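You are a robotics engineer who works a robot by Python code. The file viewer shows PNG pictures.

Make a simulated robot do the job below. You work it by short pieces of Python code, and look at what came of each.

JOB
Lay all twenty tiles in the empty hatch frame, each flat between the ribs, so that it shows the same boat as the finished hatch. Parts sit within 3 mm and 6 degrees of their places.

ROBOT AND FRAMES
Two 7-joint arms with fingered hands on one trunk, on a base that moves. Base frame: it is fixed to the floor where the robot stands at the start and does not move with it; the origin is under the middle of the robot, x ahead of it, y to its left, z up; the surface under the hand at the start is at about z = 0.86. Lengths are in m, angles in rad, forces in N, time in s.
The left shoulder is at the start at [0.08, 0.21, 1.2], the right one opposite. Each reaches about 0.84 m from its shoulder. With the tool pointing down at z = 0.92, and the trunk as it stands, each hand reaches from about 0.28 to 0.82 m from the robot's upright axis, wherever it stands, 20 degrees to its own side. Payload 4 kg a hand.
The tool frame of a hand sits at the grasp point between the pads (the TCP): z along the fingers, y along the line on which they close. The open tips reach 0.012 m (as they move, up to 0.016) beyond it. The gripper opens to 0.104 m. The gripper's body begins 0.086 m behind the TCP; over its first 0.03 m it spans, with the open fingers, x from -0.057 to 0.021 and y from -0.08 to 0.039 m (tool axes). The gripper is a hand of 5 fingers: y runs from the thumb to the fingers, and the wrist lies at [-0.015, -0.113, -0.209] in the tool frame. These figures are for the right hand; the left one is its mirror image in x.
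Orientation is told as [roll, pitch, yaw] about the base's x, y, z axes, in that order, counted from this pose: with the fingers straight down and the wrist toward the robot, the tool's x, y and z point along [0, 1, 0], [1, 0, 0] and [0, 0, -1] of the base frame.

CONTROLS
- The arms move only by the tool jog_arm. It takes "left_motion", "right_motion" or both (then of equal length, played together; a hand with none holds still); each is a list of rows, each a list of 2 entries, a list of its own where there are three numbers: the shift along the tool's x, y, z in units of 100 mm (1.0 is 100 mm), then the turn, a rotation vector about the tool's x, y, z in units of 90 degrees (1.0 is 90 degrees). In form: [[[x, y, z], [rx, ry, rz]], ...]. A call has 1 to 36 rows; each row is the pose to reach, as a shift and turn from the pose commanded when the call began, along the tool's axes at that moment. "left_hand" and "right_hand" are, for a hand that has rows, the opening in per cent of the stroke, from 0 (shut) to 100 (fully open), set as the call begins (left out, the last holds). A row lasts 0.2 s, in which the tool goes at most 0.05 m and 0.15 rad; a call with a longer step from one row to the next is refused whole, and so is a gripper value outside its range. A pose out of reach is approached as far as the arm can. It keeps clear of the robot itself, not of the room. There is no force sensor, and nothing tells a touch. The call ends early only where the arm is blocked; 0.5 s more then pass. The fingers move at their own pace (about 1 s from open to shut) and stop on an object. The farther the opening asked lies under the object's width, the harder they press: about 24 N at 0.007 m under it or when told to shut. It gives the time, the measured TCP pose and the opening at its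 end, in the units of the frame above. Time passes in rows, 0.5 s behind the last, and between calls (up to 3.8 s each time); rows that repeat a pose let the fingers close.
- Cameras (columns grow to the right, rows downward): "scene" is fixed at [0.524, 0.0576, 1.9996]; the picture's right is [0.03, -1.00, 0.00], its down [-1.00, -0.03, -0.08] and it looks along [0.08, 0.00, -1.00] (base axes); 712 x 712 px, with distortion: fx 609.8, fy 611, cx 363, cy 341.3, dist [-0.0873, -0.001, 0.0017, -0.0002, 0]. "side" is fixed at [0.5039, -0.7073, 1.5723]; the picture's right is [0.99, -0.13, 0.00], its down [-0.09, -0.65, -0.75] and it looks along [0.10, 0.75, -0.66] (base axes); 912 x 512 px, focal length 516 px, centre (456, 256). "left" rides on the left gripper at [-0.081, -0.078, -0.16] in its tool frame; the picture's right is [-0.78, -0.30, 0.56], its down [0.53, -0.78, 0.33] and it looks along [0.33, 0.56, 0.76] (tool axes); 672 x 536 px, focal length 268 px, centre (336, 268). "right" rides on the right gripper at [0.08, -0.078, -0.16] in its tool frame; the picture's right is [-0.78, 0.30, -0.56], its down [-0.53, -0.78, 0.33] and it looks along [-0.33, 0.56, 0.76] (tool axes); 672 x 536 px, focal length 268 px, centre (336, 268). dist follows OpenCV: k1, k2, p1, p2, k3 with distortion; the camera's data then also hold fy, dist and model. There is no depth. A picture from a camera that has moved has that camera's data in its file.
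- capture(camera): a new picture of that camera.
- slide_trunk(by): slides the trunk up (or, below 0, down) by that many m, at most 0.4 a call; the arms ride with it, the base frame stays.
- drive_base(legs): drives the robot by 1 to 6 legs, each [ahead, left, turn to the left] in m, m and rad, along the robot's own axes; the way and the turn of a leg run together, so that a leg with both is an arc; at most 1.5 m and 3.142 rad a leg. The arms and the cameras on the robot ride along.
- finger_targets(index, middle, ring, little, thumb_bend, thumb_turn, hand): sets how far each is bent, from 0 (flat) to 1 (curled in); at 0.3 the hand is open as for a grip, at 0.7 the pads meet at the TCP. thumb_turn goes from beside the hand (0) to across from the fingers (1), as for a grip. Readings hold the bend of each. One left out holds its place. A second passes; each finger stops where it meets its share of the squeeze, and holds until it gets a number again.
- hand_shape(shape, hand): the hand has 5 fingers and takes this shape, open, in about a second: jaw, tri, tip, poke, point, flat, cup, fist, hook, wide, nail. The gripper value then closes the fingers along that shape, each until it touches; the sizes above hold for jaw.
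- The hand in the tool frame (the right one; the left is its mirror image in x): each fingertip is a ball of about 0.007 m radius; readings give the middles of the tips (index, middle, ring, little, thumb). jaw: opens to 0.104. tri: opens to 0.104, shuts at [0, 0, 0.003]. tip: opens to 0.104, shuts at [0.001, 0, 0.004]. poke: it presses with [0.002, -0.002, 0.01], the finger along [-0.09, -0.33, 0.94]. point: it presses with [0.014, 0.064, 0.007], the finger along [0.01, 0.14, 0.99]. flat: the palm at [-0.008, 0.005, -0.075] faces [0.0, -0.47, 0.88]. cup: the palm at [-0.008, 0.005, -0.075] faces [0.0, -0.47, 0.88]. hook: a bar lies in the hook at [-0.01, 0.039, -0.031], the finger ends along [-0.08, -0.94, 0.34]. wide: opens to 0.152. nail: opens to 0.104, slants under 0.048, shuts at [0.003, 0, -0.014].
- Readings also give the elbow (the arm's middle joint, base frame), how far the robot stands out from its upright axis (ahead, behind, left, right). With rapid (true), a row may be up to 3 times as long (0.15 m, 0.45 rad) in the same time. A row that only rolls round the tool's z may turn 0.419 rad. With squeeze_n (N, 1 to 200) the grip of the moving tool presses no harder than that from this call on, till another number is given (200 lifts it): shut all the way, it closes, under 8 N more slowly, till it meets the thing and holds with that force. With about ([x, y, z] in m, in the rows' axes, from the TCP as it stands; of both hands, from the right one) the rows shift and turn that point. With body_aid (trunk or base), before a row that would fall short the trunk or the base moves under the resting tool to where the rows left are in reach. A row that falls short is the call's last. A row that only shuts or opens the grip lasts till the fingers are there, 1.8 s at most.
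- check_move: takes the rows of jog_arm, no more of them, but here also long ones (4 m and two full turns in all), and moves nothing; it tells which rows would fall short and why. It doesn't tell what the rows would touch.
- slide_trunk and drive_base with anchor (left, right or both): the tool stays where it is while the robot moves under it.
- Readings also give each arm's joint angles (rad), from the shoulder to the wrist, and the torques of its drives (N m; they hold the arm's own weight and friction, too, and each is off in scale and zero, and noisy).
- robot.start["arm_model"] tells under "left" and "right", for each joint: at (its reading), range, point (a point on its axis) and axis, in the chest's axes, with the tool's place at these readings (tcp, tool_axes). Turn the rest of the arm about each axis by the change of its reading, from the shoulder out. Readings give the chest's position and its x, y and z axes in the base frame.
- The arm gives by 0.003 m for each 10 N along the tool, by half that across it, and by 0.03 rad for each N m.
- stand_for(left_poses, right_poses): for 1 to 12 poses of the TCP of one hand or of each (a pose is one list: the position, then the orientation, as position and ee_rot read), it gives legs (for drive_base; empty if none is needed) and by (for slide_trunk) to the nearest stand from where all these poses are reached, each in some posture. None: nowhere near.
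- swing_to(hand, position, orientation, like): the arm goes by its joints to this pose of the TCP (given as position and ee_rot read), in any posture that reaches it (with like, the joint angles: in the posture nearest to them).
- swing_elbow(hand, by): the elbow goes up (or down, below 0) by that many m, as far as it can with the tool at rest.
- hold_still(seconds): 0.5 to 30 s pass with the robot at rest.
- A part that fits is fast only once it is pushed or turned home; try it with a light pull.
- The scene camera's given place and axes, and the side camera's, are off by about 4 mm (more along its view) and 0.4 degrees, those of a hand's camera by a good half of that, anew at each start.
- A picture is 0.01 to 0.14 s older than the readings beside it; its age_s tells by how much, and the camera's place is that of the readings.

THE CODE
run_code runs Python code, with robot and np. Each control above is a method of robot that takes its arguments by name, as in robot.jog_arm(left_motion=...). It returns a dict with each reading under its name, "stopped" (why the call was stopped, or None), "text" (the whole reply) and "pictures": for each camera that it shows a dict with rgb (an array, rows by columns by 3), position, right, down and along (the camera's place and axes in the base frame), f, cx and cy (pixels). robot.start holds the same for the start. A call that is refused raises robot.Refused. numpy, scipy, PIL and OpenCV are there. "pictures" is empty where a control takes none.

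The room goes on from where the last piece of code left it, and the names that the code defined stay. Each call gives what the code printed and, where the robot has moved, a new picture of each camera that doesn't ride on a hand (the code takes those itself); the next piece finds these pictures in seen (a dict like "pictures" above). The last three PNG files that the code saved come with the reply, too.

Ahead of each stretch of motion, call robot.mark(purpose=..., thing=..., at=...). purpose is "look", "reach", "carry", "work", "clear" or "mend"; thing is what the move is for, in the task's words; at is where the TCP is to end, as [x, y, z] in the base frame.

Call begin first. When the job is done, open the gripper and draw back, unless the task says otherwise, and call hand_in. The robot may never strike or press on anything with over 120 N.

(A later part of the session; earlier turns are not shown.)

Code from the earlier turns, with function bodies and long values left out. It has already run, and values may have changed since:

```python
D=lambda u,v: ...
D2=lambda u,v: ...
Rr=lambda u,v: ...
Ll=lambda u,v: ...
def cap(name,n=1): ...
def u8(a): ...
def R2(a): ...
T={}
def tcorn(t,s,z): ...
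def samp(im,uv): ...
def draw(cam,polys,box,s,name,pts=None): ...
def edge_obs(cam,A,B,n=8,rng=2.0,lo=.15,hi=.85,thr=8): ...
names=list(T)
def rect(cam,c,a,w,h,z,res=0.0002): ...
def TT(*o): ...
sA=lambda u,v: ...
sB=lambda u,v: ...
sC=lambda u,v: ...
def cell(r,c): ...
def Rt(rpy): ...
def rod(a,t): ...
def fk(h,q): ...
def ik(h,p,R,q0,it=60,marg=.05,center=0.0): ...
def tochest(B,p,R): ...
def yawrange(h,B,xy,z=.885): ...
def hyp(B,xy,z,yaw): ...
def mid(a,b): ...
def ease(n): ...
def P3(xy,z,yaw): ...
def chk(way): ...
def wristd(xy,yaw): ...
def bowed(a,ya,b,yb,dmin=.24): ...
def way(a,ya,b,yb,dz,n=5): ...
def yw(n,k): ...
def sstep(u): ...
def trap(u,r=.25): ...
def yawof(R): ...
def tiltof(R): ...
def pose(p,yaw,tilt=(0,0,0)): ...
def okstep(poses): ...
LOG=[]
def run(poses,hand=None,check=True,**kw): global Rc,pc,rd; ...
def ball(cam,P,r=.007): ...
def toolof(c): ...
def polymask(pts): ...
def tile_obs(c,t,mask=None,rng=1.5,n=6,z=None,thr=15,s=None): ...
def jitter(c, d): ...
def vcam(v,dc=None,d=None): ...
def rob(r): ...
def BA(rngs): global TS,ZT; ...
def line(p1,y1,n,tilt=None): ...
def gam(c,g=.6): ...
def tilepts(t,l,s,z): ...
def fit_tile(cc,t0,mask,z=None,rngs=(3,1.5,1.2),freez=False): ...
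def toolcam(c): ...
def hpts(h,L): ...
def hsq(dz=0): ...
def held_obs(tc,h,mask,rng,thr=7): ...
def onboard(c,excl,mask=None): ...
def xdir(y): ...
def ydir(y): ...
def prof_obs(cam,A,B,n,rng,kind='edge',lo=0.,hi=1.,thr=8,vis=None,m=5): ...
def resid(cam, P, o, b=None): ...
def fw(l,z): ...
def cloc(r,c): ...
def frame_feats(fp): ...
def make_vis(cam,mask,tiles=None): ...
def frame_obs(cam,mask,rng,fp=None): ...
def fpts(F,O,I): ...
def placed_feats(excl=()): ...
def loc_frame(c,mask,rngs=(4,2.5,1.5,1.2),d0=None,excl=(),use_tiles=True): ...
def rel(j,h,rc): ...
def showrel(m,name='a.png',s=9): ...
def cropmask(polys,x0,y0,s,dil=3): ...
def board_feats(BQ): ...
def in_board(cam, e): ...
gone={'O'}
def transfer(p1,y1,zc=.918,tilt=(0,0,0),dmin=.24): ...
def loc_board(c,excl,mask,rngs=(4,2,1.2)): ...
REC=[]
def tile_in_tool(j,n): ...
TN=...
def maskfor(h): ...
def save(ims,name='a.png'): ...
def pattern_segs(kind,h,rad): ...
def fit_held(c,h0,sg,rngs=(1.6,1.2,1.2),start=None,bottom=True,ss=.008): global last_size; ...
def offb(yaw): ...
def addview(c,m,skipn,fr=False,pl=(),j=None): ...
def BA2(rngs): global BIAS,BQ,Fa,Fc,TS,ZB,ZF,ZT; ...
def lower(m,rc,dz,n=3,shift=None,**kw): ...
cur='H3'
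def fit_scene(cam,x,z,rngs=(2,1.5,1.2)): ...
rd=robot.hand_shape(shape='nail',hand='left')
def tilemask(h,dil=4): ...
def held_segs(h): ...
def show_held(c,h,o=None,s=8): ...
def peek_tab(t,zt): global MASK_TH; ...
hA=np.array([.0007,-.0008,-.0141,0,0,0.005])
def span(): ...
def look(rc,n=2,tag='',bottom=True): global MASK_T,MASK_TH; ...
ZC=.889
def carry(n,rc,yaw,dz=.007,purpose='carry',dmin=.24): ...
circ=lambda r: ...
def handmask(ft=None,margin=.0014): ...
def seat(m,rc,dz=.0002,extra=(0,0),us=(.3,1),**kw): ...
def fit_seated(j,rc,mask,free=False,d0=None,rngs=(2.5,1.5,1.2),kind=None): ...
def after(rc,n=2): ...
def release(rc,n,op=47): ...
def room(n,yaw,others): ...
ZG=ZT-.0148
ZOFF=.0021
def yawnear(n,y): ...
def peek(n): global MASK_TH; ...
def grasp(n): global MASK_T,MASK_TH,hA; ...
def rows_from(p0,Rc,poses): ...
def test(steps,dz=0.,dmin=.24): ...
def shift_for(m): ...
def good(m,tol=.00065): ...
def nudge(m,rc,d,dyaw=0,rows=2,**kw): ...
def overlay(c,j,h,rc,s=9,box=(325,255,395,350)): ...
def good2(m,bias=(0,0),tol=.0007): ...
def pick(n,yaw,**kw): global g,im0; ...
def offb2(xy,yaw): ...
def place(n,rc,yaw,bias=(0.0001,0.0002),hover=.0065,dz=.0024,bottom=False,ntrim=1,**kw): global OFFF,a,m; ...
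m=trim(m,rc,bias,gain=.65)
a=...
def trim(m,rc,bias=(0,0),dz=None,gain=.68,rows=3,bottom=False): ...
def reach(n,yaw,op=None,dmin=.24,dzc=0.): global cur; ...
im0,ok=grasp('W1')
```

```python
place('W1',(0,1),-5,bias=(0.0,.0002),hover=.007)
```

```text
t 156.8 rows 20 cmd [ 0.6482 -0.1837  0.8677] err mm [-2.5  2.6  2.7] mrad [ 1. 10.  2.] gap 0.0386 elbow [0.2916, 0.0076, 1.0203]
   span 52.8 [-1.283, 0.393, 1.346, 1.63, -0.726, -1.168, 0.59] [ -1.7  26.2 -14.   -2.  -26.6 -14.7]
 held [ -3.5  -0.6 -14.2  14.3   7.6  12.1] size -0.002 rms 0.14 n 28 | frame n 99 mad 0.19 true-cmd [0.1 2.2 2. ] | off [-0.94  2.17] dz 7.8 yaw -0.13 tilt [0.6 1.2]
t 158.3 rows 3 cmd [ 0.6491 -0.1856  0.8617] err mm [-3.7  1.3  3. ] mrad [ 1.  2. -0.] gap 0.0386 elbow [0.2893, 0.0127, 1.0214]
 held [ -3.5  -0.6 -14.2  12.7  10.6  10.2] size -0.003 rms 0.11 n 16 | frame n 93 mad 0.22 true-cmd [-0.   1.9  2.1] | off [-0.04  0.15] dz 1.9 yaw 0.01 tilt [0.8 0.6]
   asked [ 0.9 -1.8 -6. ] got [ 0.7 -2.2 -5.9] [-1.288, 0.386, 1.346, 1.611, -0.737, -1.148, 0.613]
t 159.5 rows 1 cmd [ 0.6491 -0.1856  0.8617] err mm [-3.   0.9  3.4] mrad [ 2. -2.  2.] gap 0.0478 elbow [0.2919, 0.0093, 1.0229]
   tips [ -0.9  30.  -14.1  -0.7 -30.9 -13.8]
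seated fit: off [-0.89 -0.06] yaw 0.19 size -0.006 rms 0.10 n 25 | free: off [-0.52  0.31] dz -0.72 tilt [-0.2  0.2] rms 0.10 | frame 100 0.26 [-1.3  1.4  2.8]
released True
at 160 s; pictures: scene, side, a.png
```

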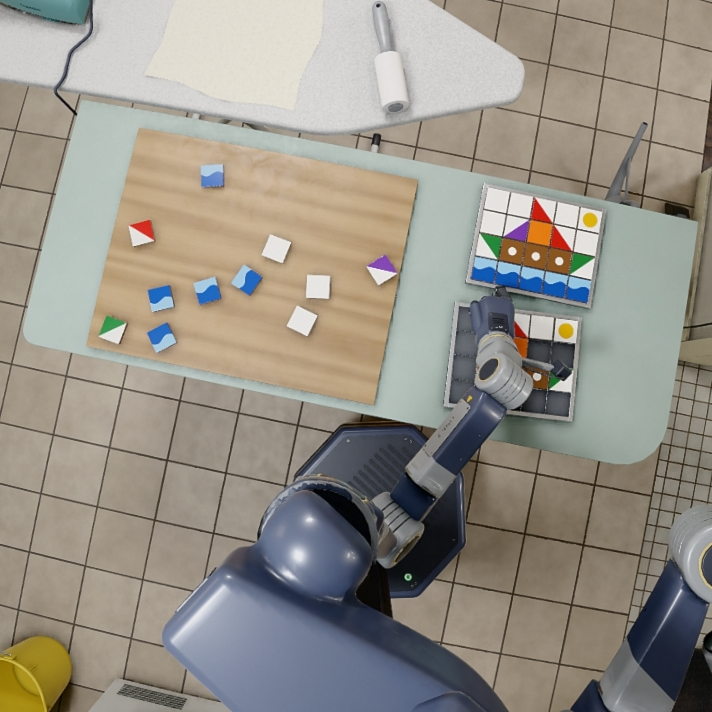

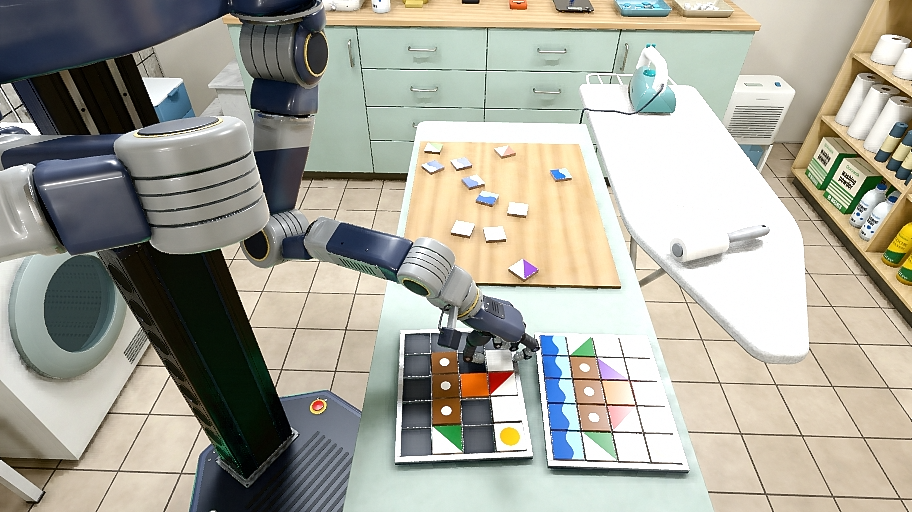

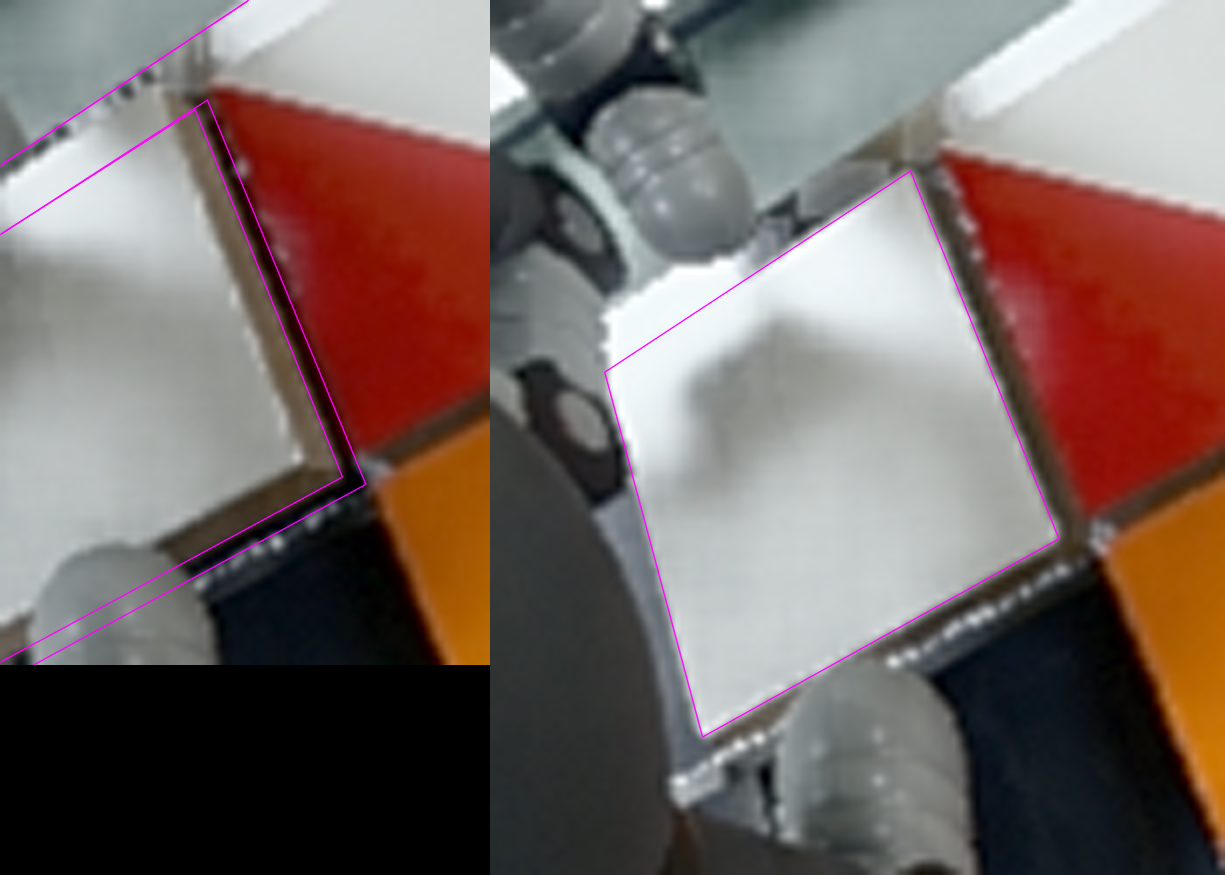

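```python
def offb2(xy,yaw):
    A=[];b=[]
    for k,i,c,j in REC:
        if k not in('reach',): continue
        p=LOG[i][0]; e=(toolof(j)[0]-p)[:2]*1000; M=R2(np.radians(yawof(LOG[i][1]))); u=(p[:2]-[.72,.2])/.15; w=1 if p[2]<.865 else .6
        if LOG[i][2]['left_joint angles'][3]<.2: w=.35
        A+=[w*np.array([1,0,*u,0,0,*M[0]]),w*np.array([0,1,0,0,*u,*M[1]])]; b+=[w*e[0],w*e[1]]
    for q in range(2,8): r=np.zeros(8); r[q]=.8 if q<6 else .9; A.append(r); b.append(0)
    s=np.linalg.lstsq(np.array(A),np.array(b),rcond=None)[0]; u=(np.array(xy)-[.72,.2])/.15
    return np.r_[(s[:2]+np.array([s[2:4]@u,s[4:6]@u])+R2(np.radians(yaw))@s[6:])/1000,ZOFF]
pick('G1',72)
```

```text
==  G1 yaw 72.1 room (20, 'B5') offb [-0.9  1.5  2.1]
t 164.2 rows 22 cmd [0.6094 0.5307 0.858 ] err mm [-1.7  2.4  4.1] mrad [6. 5. 3.] gap 0.0491 elbow [0.3254, 0.2404, 1.0388]
    [-0.775, -0.531, 2.164, 1.319, 0.068, -1.086, 0.628] [ -0.6  30.7 -13.2  -0.7 -31.5 -14. ]
at G1 tile in tool [ -2.6  -1.8 -12.1   5.4  -7.3   1.2] true-cmd [-1.5  3.3  4.9] n 42 0.74 d [-0.3  0.8  0.1  1.9  2.8 -0.7]
t 165.3 rows 2 cmd [0.6094 0.5307 0.858 ] err mm [-1.9  2.6  2.4] mrad [4. 6. 3.] gap 0.0397 elbow [0.3272, 0.2417, 1.0345]
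gripped: before [ -1.9  -1.7 -13.9   3.7  -8.    0.4] now [ -2.4  -0.8 -13.9   3.7  -8.    6.6] size -0.005 rms 0.07 n 15 true-cmd [-0.9  2.9  3. ] tips [ -2.3  25.6 -15.1  -0.5 -27.2 -15.5] span 52.8
grip ok False
at 165 s; pictures: scene, side, a.png
```

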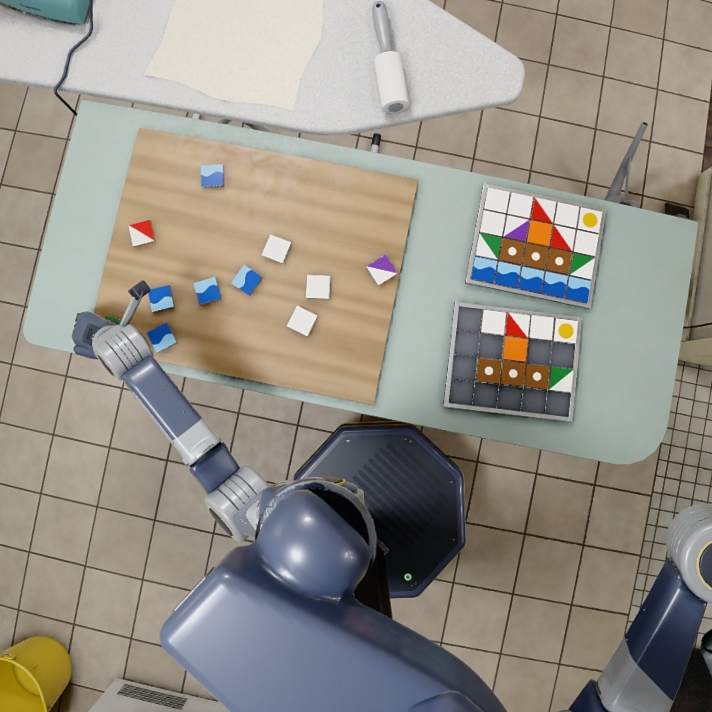

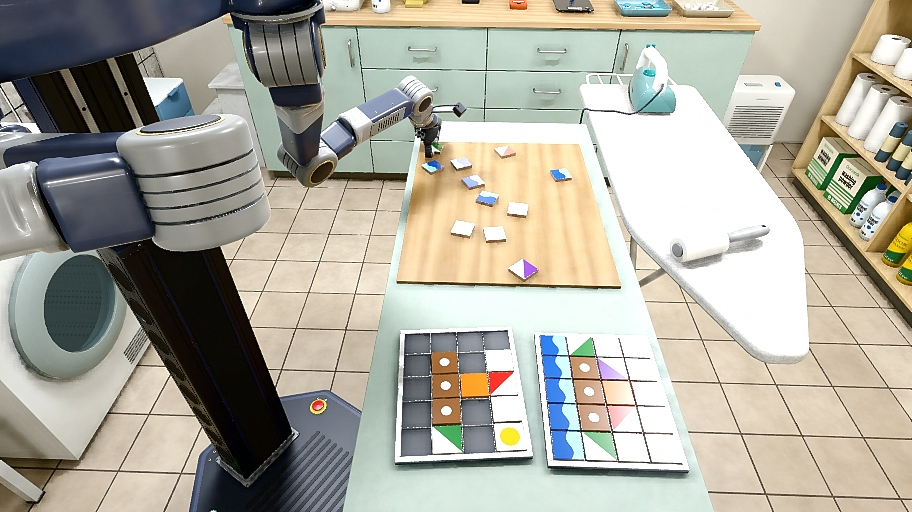

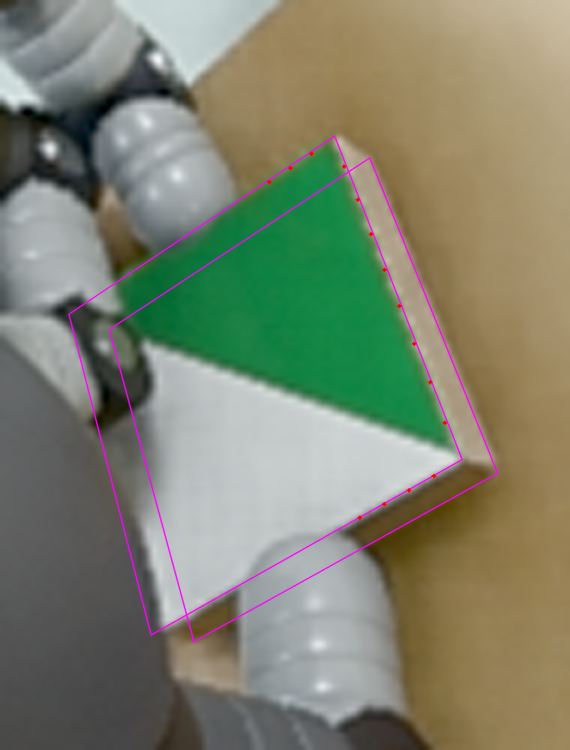

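```python
place('G1',(2,0),-5,bias=(0.0002,.0),hover=.007)
```

```text
t 170.5 rows 24 cmd [ 0.5609 -0.1309  0.8682] err mm [-2.3  0.3  1.8] mrad [0. 3. 1.] gap 0.0375 elbow [0.3619, 0.175, 1.0077]
   span 52.6 [-1.136, -0.194, 0.607, 1.904, -0.485, -1.494, 1.169] [ -2.   26.2 -14.4  -0.7 -26.4 -15.4]
 held [ -3.   -0.8 -13.8  22.7 -12.9   6.1] size -0.001 rms 0.27 n 28 | frame n 153 mad 0.25 true-cmd [ 0.5 -0.3  1.7] | off [-0.27 -0.79] dz 7.6 yaw 0.00 tilt [-0.6  1.4]
t 171.3 rows 3 cmd [ 0.5615 -0.13    0.8624] err mm [-2.3  2.   1. ] mrad [0. 3. 1.] gap 0.0375 elbow [0.3644, 0.178, 1.0096]
 held [ -2.8  -0.6 -13.8  13.1   8.7   9. ] size -0.003 rms 0.36 n 16 | frame n 152 mad 0.24 true-cmd [-0.8  1.   1.4] | off [-0.8   1.81] dz 1.5 yaw -0.12 tilt [0.7 0.7]
   asked [ 0.6  0.9 -5.8] got [-0.6  2.2 -6.1] [-1.134, -0.206, 0.597, 1.892, -0.482, -1.478, 1.189]
t 172.0 rows 3 cmd [ 0.5621 -0.1313  0.8624] err mm [-2.   0.7  1.8] mrad [ 0.  3. -1.] gap 0.0375 elbow [0.3651, 0.1769, 1.0093]
 held [ -2.8  -0.7 -13.8  15.6   0.5  11.8] size -0.003 rms 0.39 n 16 | frame n 150 mad 0.26 true-cmd [-0.1 -0.1  1. ] | off [ 0.62 -0.56] dz 1.1 yaw -0.29 tilt [0.2 0.9]
   asked [ 0.6825 -1.2307  0.    ] got [ 1.3 -2.4 -0.4]
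t 173.3 rows 1 cmd [ 0.5621 -0.1313  0.8624] err mm [-2.   0.8  1.9] mrad [ 0.  3. -1.] gap 0.0484 elbow [0.3651, 0.1769, 1.0093]
   tips [ -0.5  30.7 -14.7  -1.1 -32.7 -14.3]
seated fit: off [0.12 0.55] yaw -0.07 size -0.005 rms 0.22 n 22 | free: off [0.31 0.95] dz -0.27 tilt [2.1 0.2] rms 0.10 | frame 147 0.25 [0.1 0.2 0.8]
released True
at 173 s; pictures: scene, side, a.png
```

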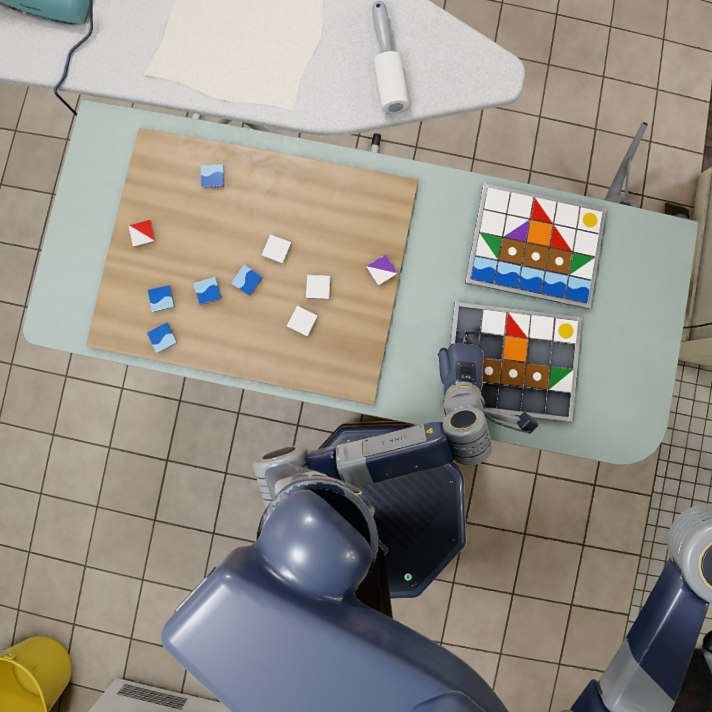

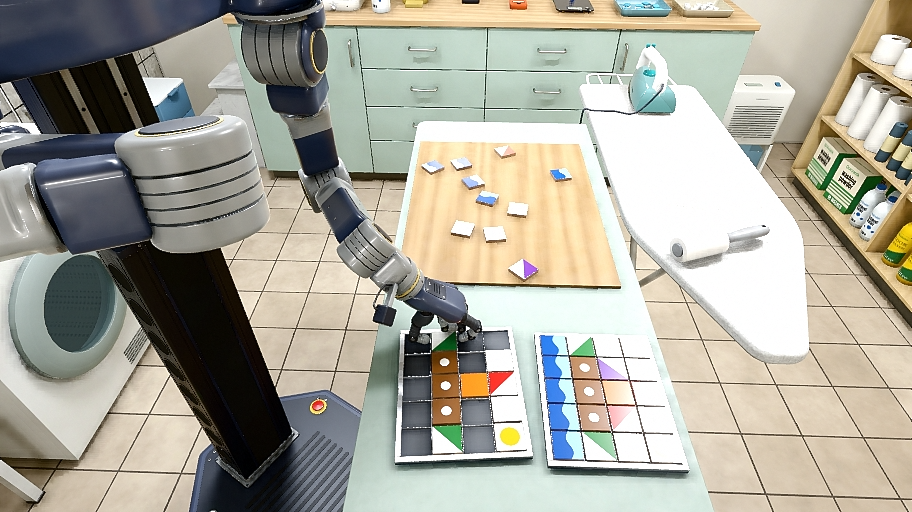

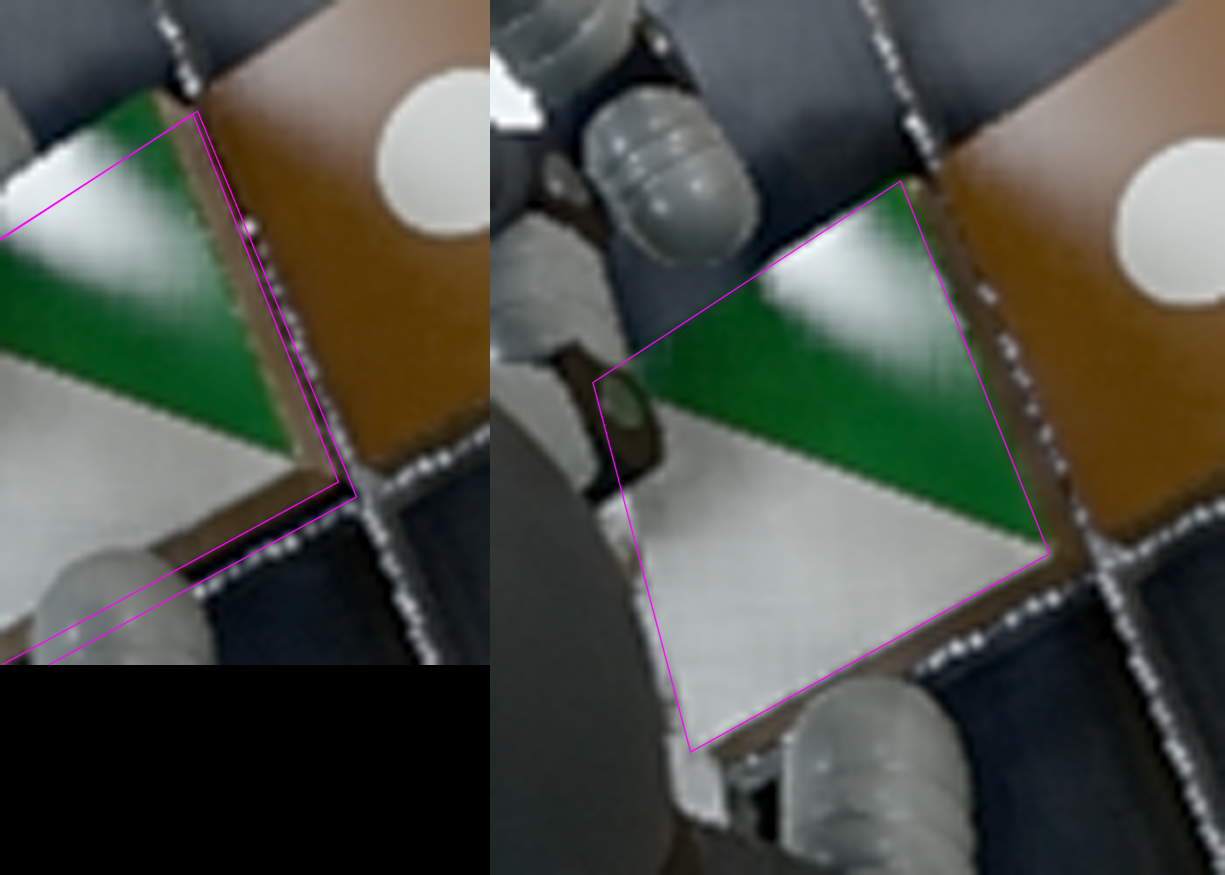

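```python
c=cap('left',4)[0]
save([draw(gam(c,.6),[],(300,300,385,375),13,None)],'b.png')
s_=cap('side',4)[0]
save([draw(gam(s_,.8),[],(415,315,475,380),14,None)],'c.png')
```

```text
at 173 s; pictures: b.png, c.png
```

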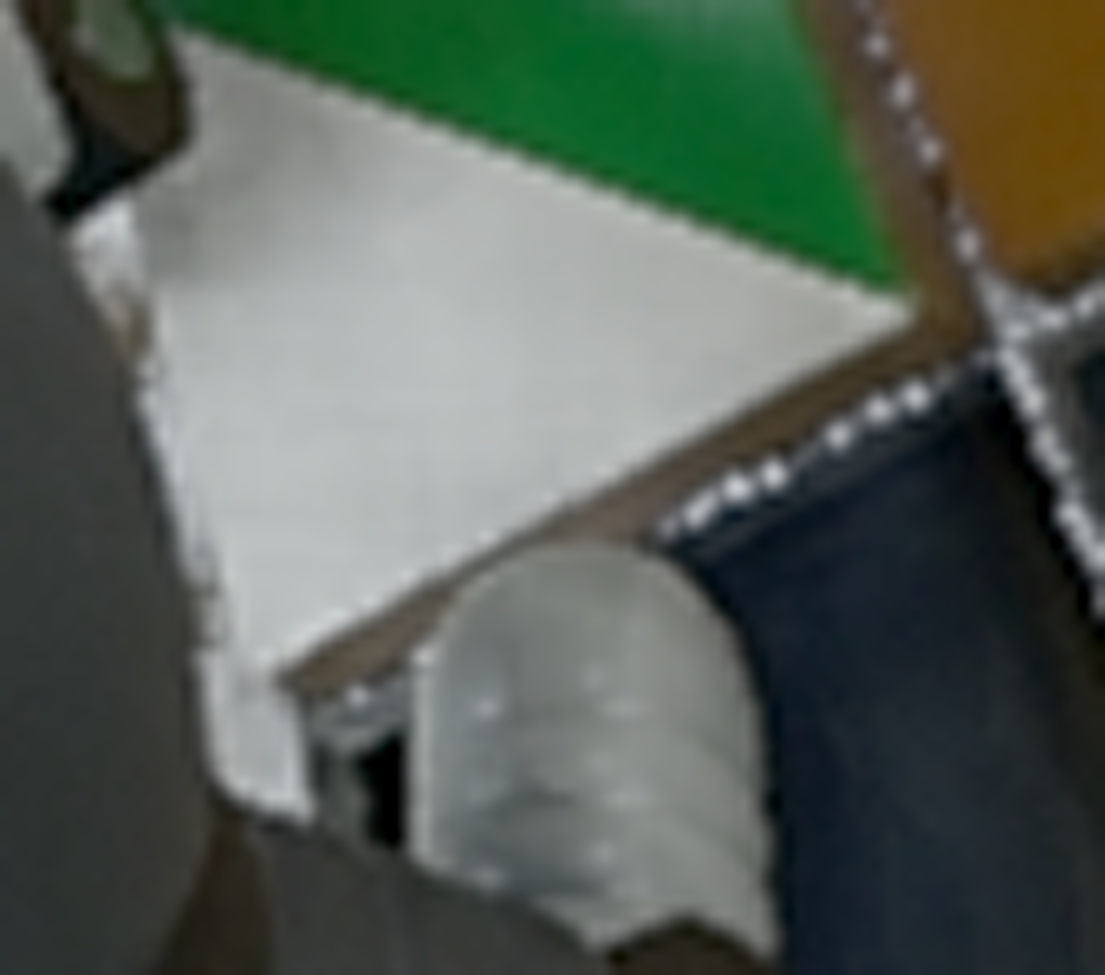

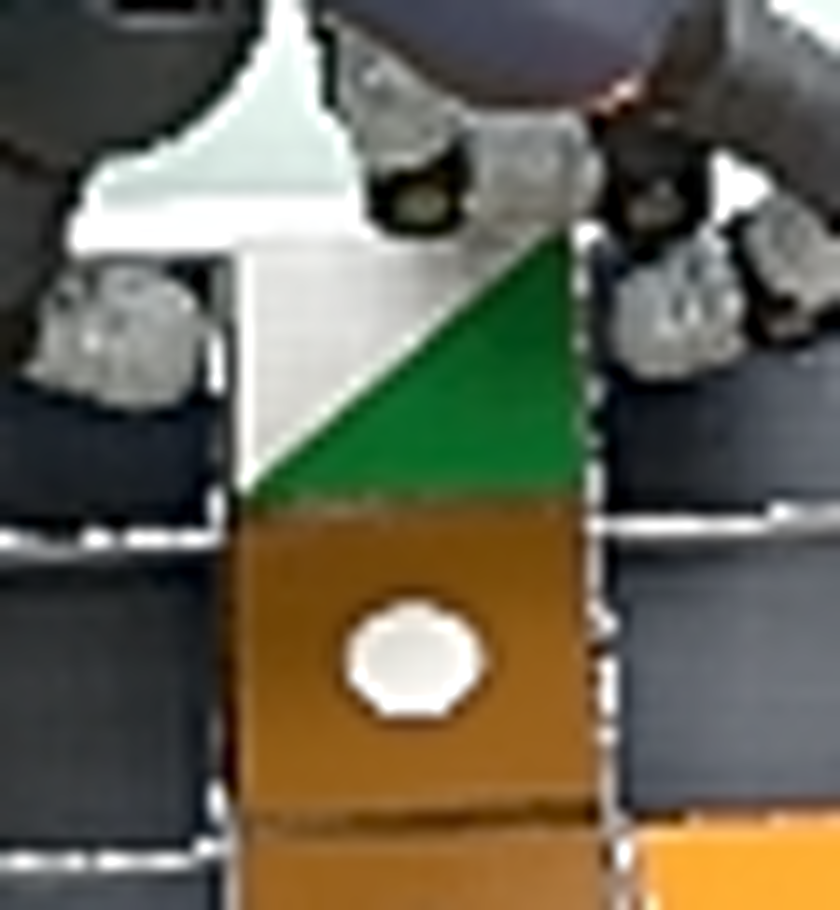

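```python
pick('W3',-20,dzc=-.0004)
```

```text
==  W3 yaw -19.7 room (10, 'B4') offb [0.4 3.5 2.1]
t 177.0 rows 16 cmd [0.7734 0.2245 0.8576] err mm [-2.4  1.1  5.3] mrad [ 2.  6. -4.] gap 0.0484 elbow [0.3697, 0.2816, 1.0614]
    [-1.042, -0.656, 1.745, 1.421, 0.922, -0.97, -0.473] [ -0.5  30.7 -14.7  -1.  -32.  -13.3]
at W3 tile in tool [  0.3   0.3 -13.1  -4.6   1.6  -5.4] true-cmd [-0.9  2.1  4.2] n 58 0.37 d [-0.2  0.4 -0.4  0.3 -0.8  1. ]
t 177.9 rows 2 cmd [0.7734 0.2245 0.8576] err mm [-2.2  1.5  2.7] mrad [ 0.  0. -4.] gap 0.0412 elbow [0.3701, 0.2833, 1.0623]
gripped: before [ -0.2  -0.8 -14.4   1.7   1.6  -4.4] now [ -0.2  -0.4 -14.4   1.7   1.6 -18.1] size -0.004 rms 0.22 n 14 true-cmd [0.4 2.1 2.9] tips [ -0.9  26.4 -14.5  -0.9 -27.7 -14.9] span 54.1
grip ok True
at 178 s; pictures: scene, side, a.png
```

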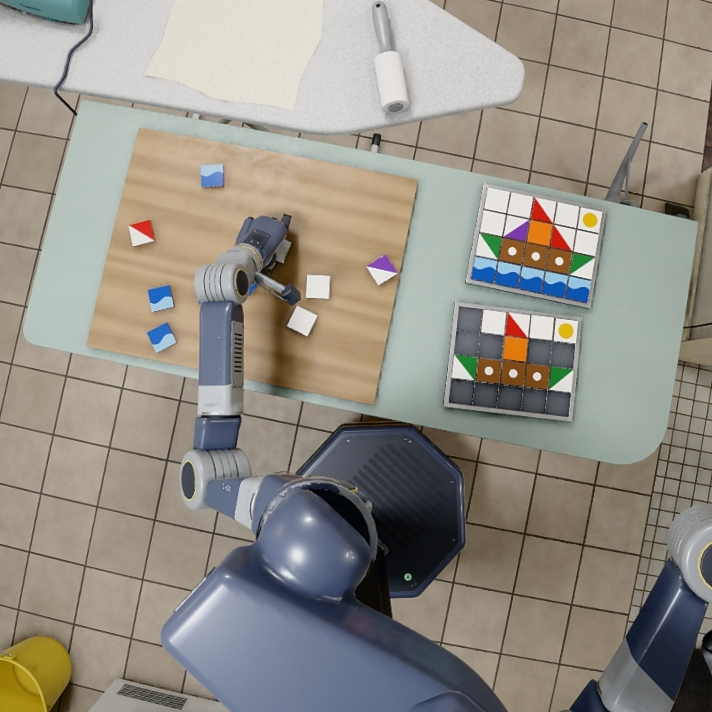

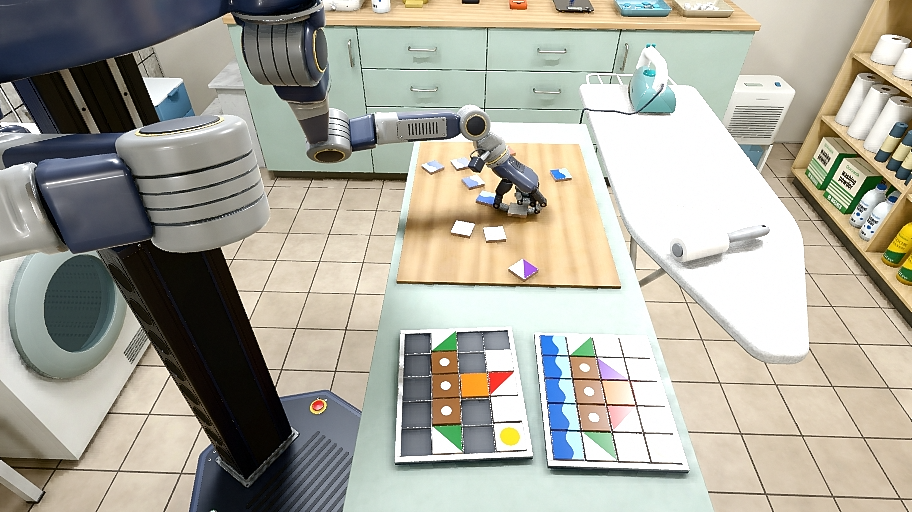

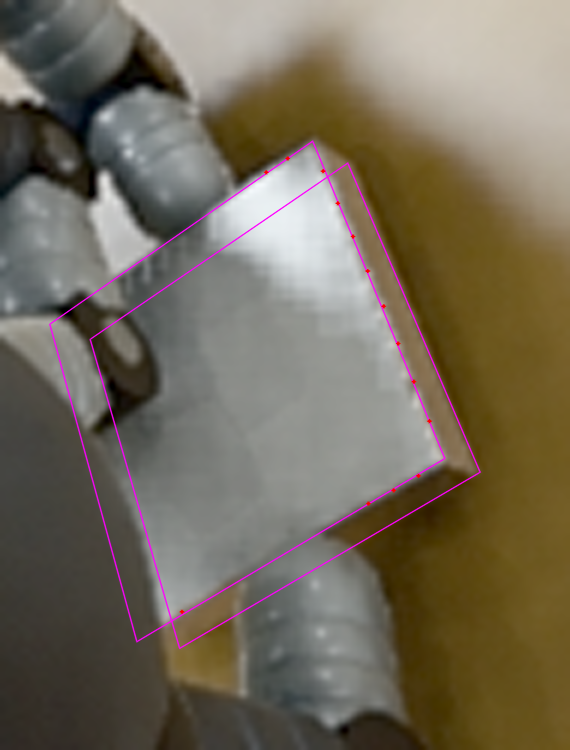

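```python
def trim(m,rc,bias=(0,0),dz=None,gain=.55,rows=3,bottom=False):
    d=-(m['l']-np.array(bias))*gain
    return nudge(m,rc,[d[0],d[1],0 if dz is None else dz-m['dz']],-m['dy']*.8,rows=rows,bottom=bottom)
place('W3',(0,0),-5,bias=(0.0002,.0001),hover=.0065,dz=.0027)
```

```text
t 181.0 rows 14 cmd [ 0.652  -0.1409  0.8672] err mm [-2.2  0.9  0.8] mrad [ 5.  7. -4.] gap 0.0385 elbow [0.3381, 0.0967, 0.9986]
   span 52.5 [-0.958, 0.054, 0.85, 1.737, -0.464, -1.286, 0.731] [ -2.7  25.6 -14.3  -1.9 -26.9 -15.3]
 held [ -1.   -0.4 -14.3   6.7   3.7 -15.8] size 0.000 rms 0.19 n 27 | frame n 97 mad 0.24 true-cmd [-1.2  0.1  1.5] | off [-1.81 -0.61] dz 6.8 yaw -0.36 tilt [0.5 0.6]
t 181.8 rows 3 cmd [ 0.6541 -0.1402  0.8625] err mm [-2.7  0.3  1.8] mrad [-3.  6. -2.] gap 0.0385 elbow [0.3403, 0.1005, 1.0005]
 held [ -0.8  -0.5 -14.2  13.8  21.3 -21.9] size -0.003 rms 0.09 n 15 | frame n 91 mad 0.21 true-cmd [-0.7  0.6  2.4] | off [0.58 1.17] dz 2.9 yaw 0.50 tilt [1.2 0.8]
   asked [ 2.2  0.7 -4.7] got [ 2.7  1.2 -3.8] [-0.951, 0.051, 0.853, 1.724, -0.456, -1.267, 0.738]
t 182.4 rows 3 cmd [ 0.6539 -0.1408  0.8625] err mm [-2.9  1.1  1.5] mrad [-2.  5.  3.] gap 0.0386 elbow [0.3406, 0.1014, 0.9999]
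 held [ -0.9  -0.4 -14.2   6.5  25.7 -17.4] size -0.001 rms 0.09 n 14 | frame n 90 mad 0.24 true-cmd [-0.8  1.5  1.6] | off [0.41 1.53] dz 2.2 yaw 0.25 tilt [1.5 0.4]
   asked [-0.2095 -0.5876  0.    ] got [-0.3  0.4 -0.7]
released False
at 182 s; pictures: scene, side, a.png
```

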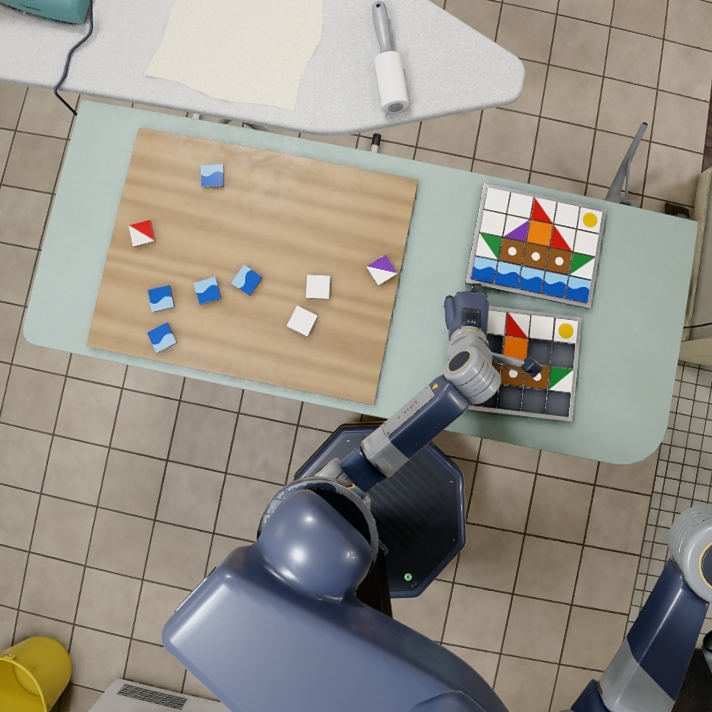

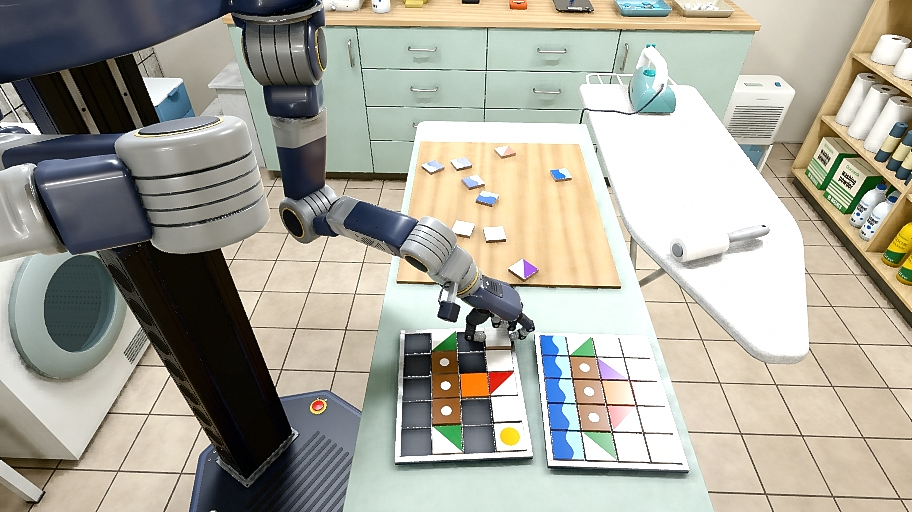

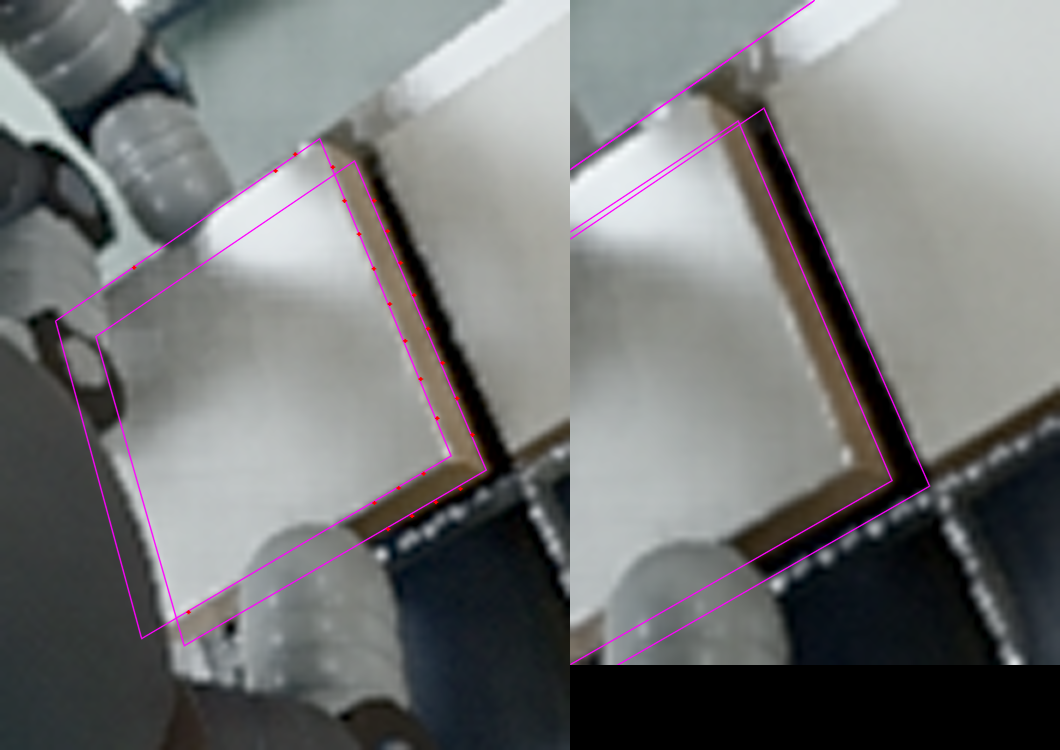

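```python
def finish(n,rc,bias,gain=.65,bottom=False,tol=.00075,dz=None):
    global m,a
    m=trim(m,rc,bias,gain=gain,bottom=bottom,dz=dz)
    ims=[overlay(m['c'],m['j'],m['h'],rc,s=7)]
    ok=good2(m,bias,tol)
    if ok: a=release(rc,n); ims+=[a['im']]
    save(ims); print('released',ok)
finish('W3',(0,0),(0.0002,.0001),gain=.65)
```

```text
t 183.1 rows 3 cmd [ 0.6537 -0.1417  0.8625] err mm [-3.3  1.6  2. ] mrad [-3.  5. -1.] gap 0.0386 elbow [0.3377, 0.0996, 0.999]
 held [ -0.9  -0.5 -14.2   8.1  22.1 -16.6] size -0.001 rms 0.07 n 14 | frame n 90 mad 0.20 true-cmd [-0.5  1.4  1.2] | off [0.34 0.48] dz 1.8 yaw -0.39 tilt [1.1 0.5]
   asked [-0.1345 -0.9298  0.    ] got [ 0.  -1.  -0.4]
t 184.4 rows 1 cmd [ 0.6537 -0.1417  0.8625] err mm [-2.4  2.3  2.6] mrad [-6.  2. -2.] gap 0.0473 elbow [0.3377, 0.0996, 0.999]
   tips [ -0.9  29.9 -13.5   0.  -32.4 -14.2]
seated fit: off [-0.15 -0.09] yaw -0.48 size -0.003 rms 0.29 n 23 | free: off [-0.13  0.03] dz 0.01 tilt [0.5 0.4] rms 0.29 | frame 88 0.21 [-0.6  0.6  2.4]
released True
at 184 s; pictures: scene, side, a.png
```

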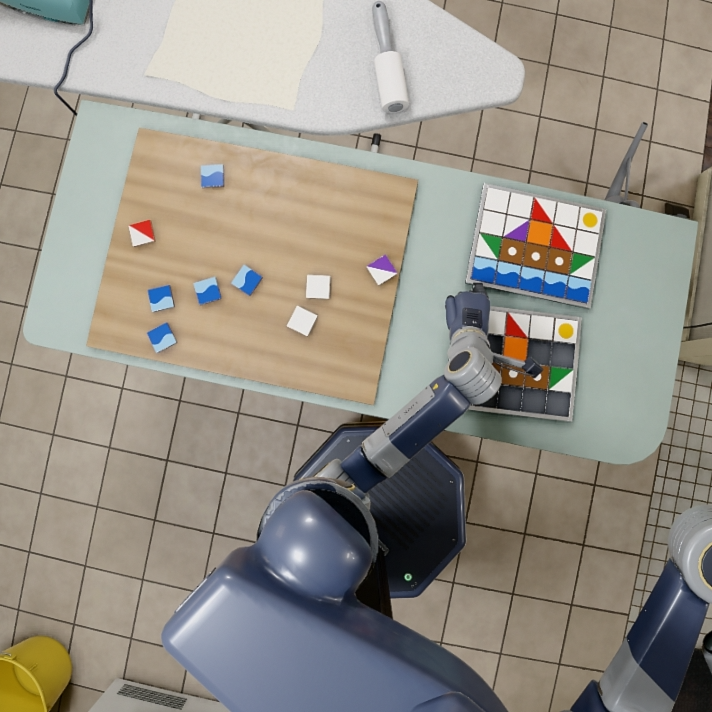

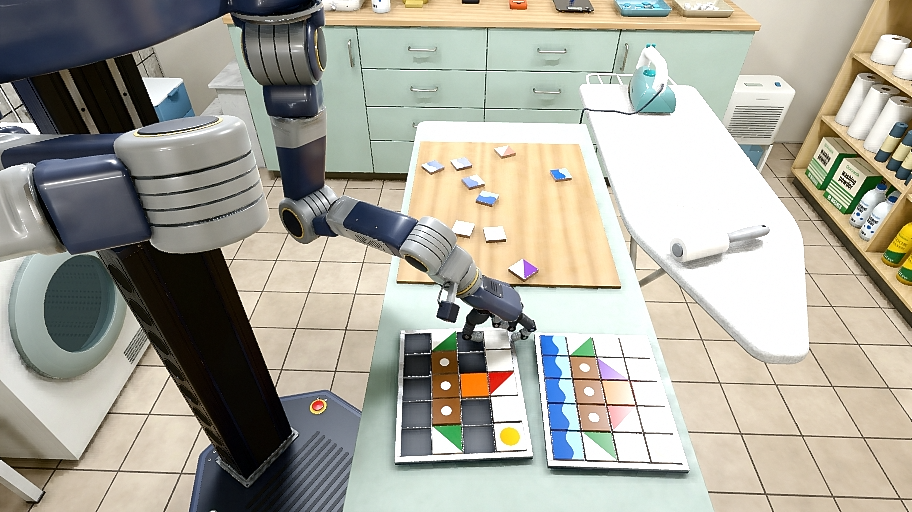

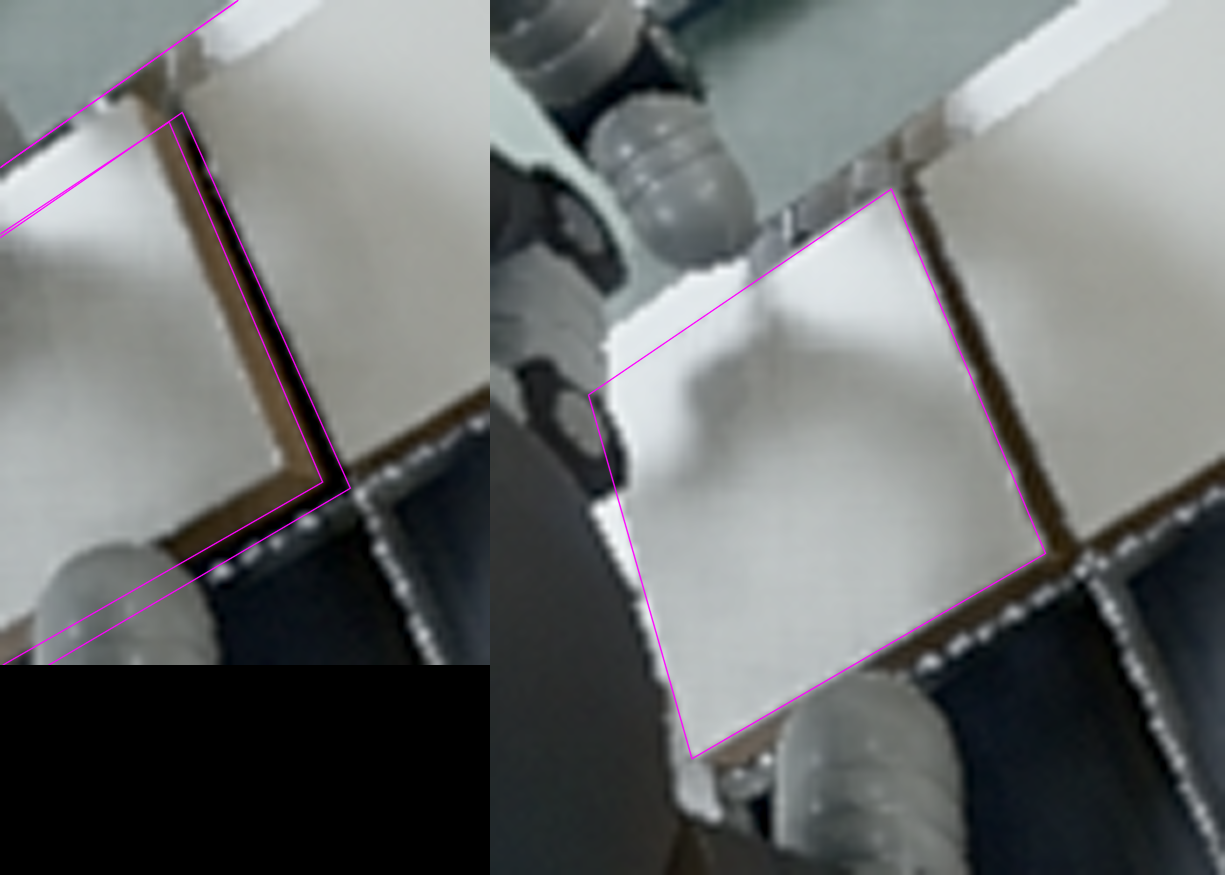

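```python
print(test([(T['W4'][:2],-91),(cell(1,0),-95),(T['W5'][:2],-24),(cell(1,4),-95)]))
pick('W4',-91,dzc=-.0003)
```

```text
every row is in reach
==  W4 yaw -91.0 room (30, 'W5') offb [-0.3  2.7  2.1]
t 188.1 rows 16 cmd [0.7048 0.1419 0.8577] err mm [-3.5  1.2  4.1] mrad [-2.  6. -2.] gap 0.0485 elbow [0.4214, 0.3037, 1.0889]
    [-1.267, -0.805, 1.707, 1.278, 1.454, -1.433, -1.56] [ -1.6  30.9 -13.6   0.  -32.4 -14.2]
at W4 tile in tool [ -0.   -2.2 -12.7   3.3   3.2  -2.5] true-cmd [-1.8  0.8  4.6] n 30 0.42 d [-1.1 -0.6 -0.8 -1.5 -2.5  0.8]
t 189.0 rows 2 cmd [0.7048 0.1419 0.8577] err mm [-3.1  0.8  3.5] mrad [-3.  7. -1.] gap 0.0407 elbow [0.4249, 0.3074, 1.0922]
gripped: before [ -0.4  -3.  -14.    5.4   4.8  -2. ] now [ -0.4  -0.6 -14.    5.4   4.8   2.7] size 0.001 rms 0.04 n 15 true-cmd [-1.4 -0.   3.2] tips [ -1.5  27.5 -14.9  -0.7 -28.3 -14.8] span 55.8
grip ok True
at 189 s; pictures: scene, side, a.png
```

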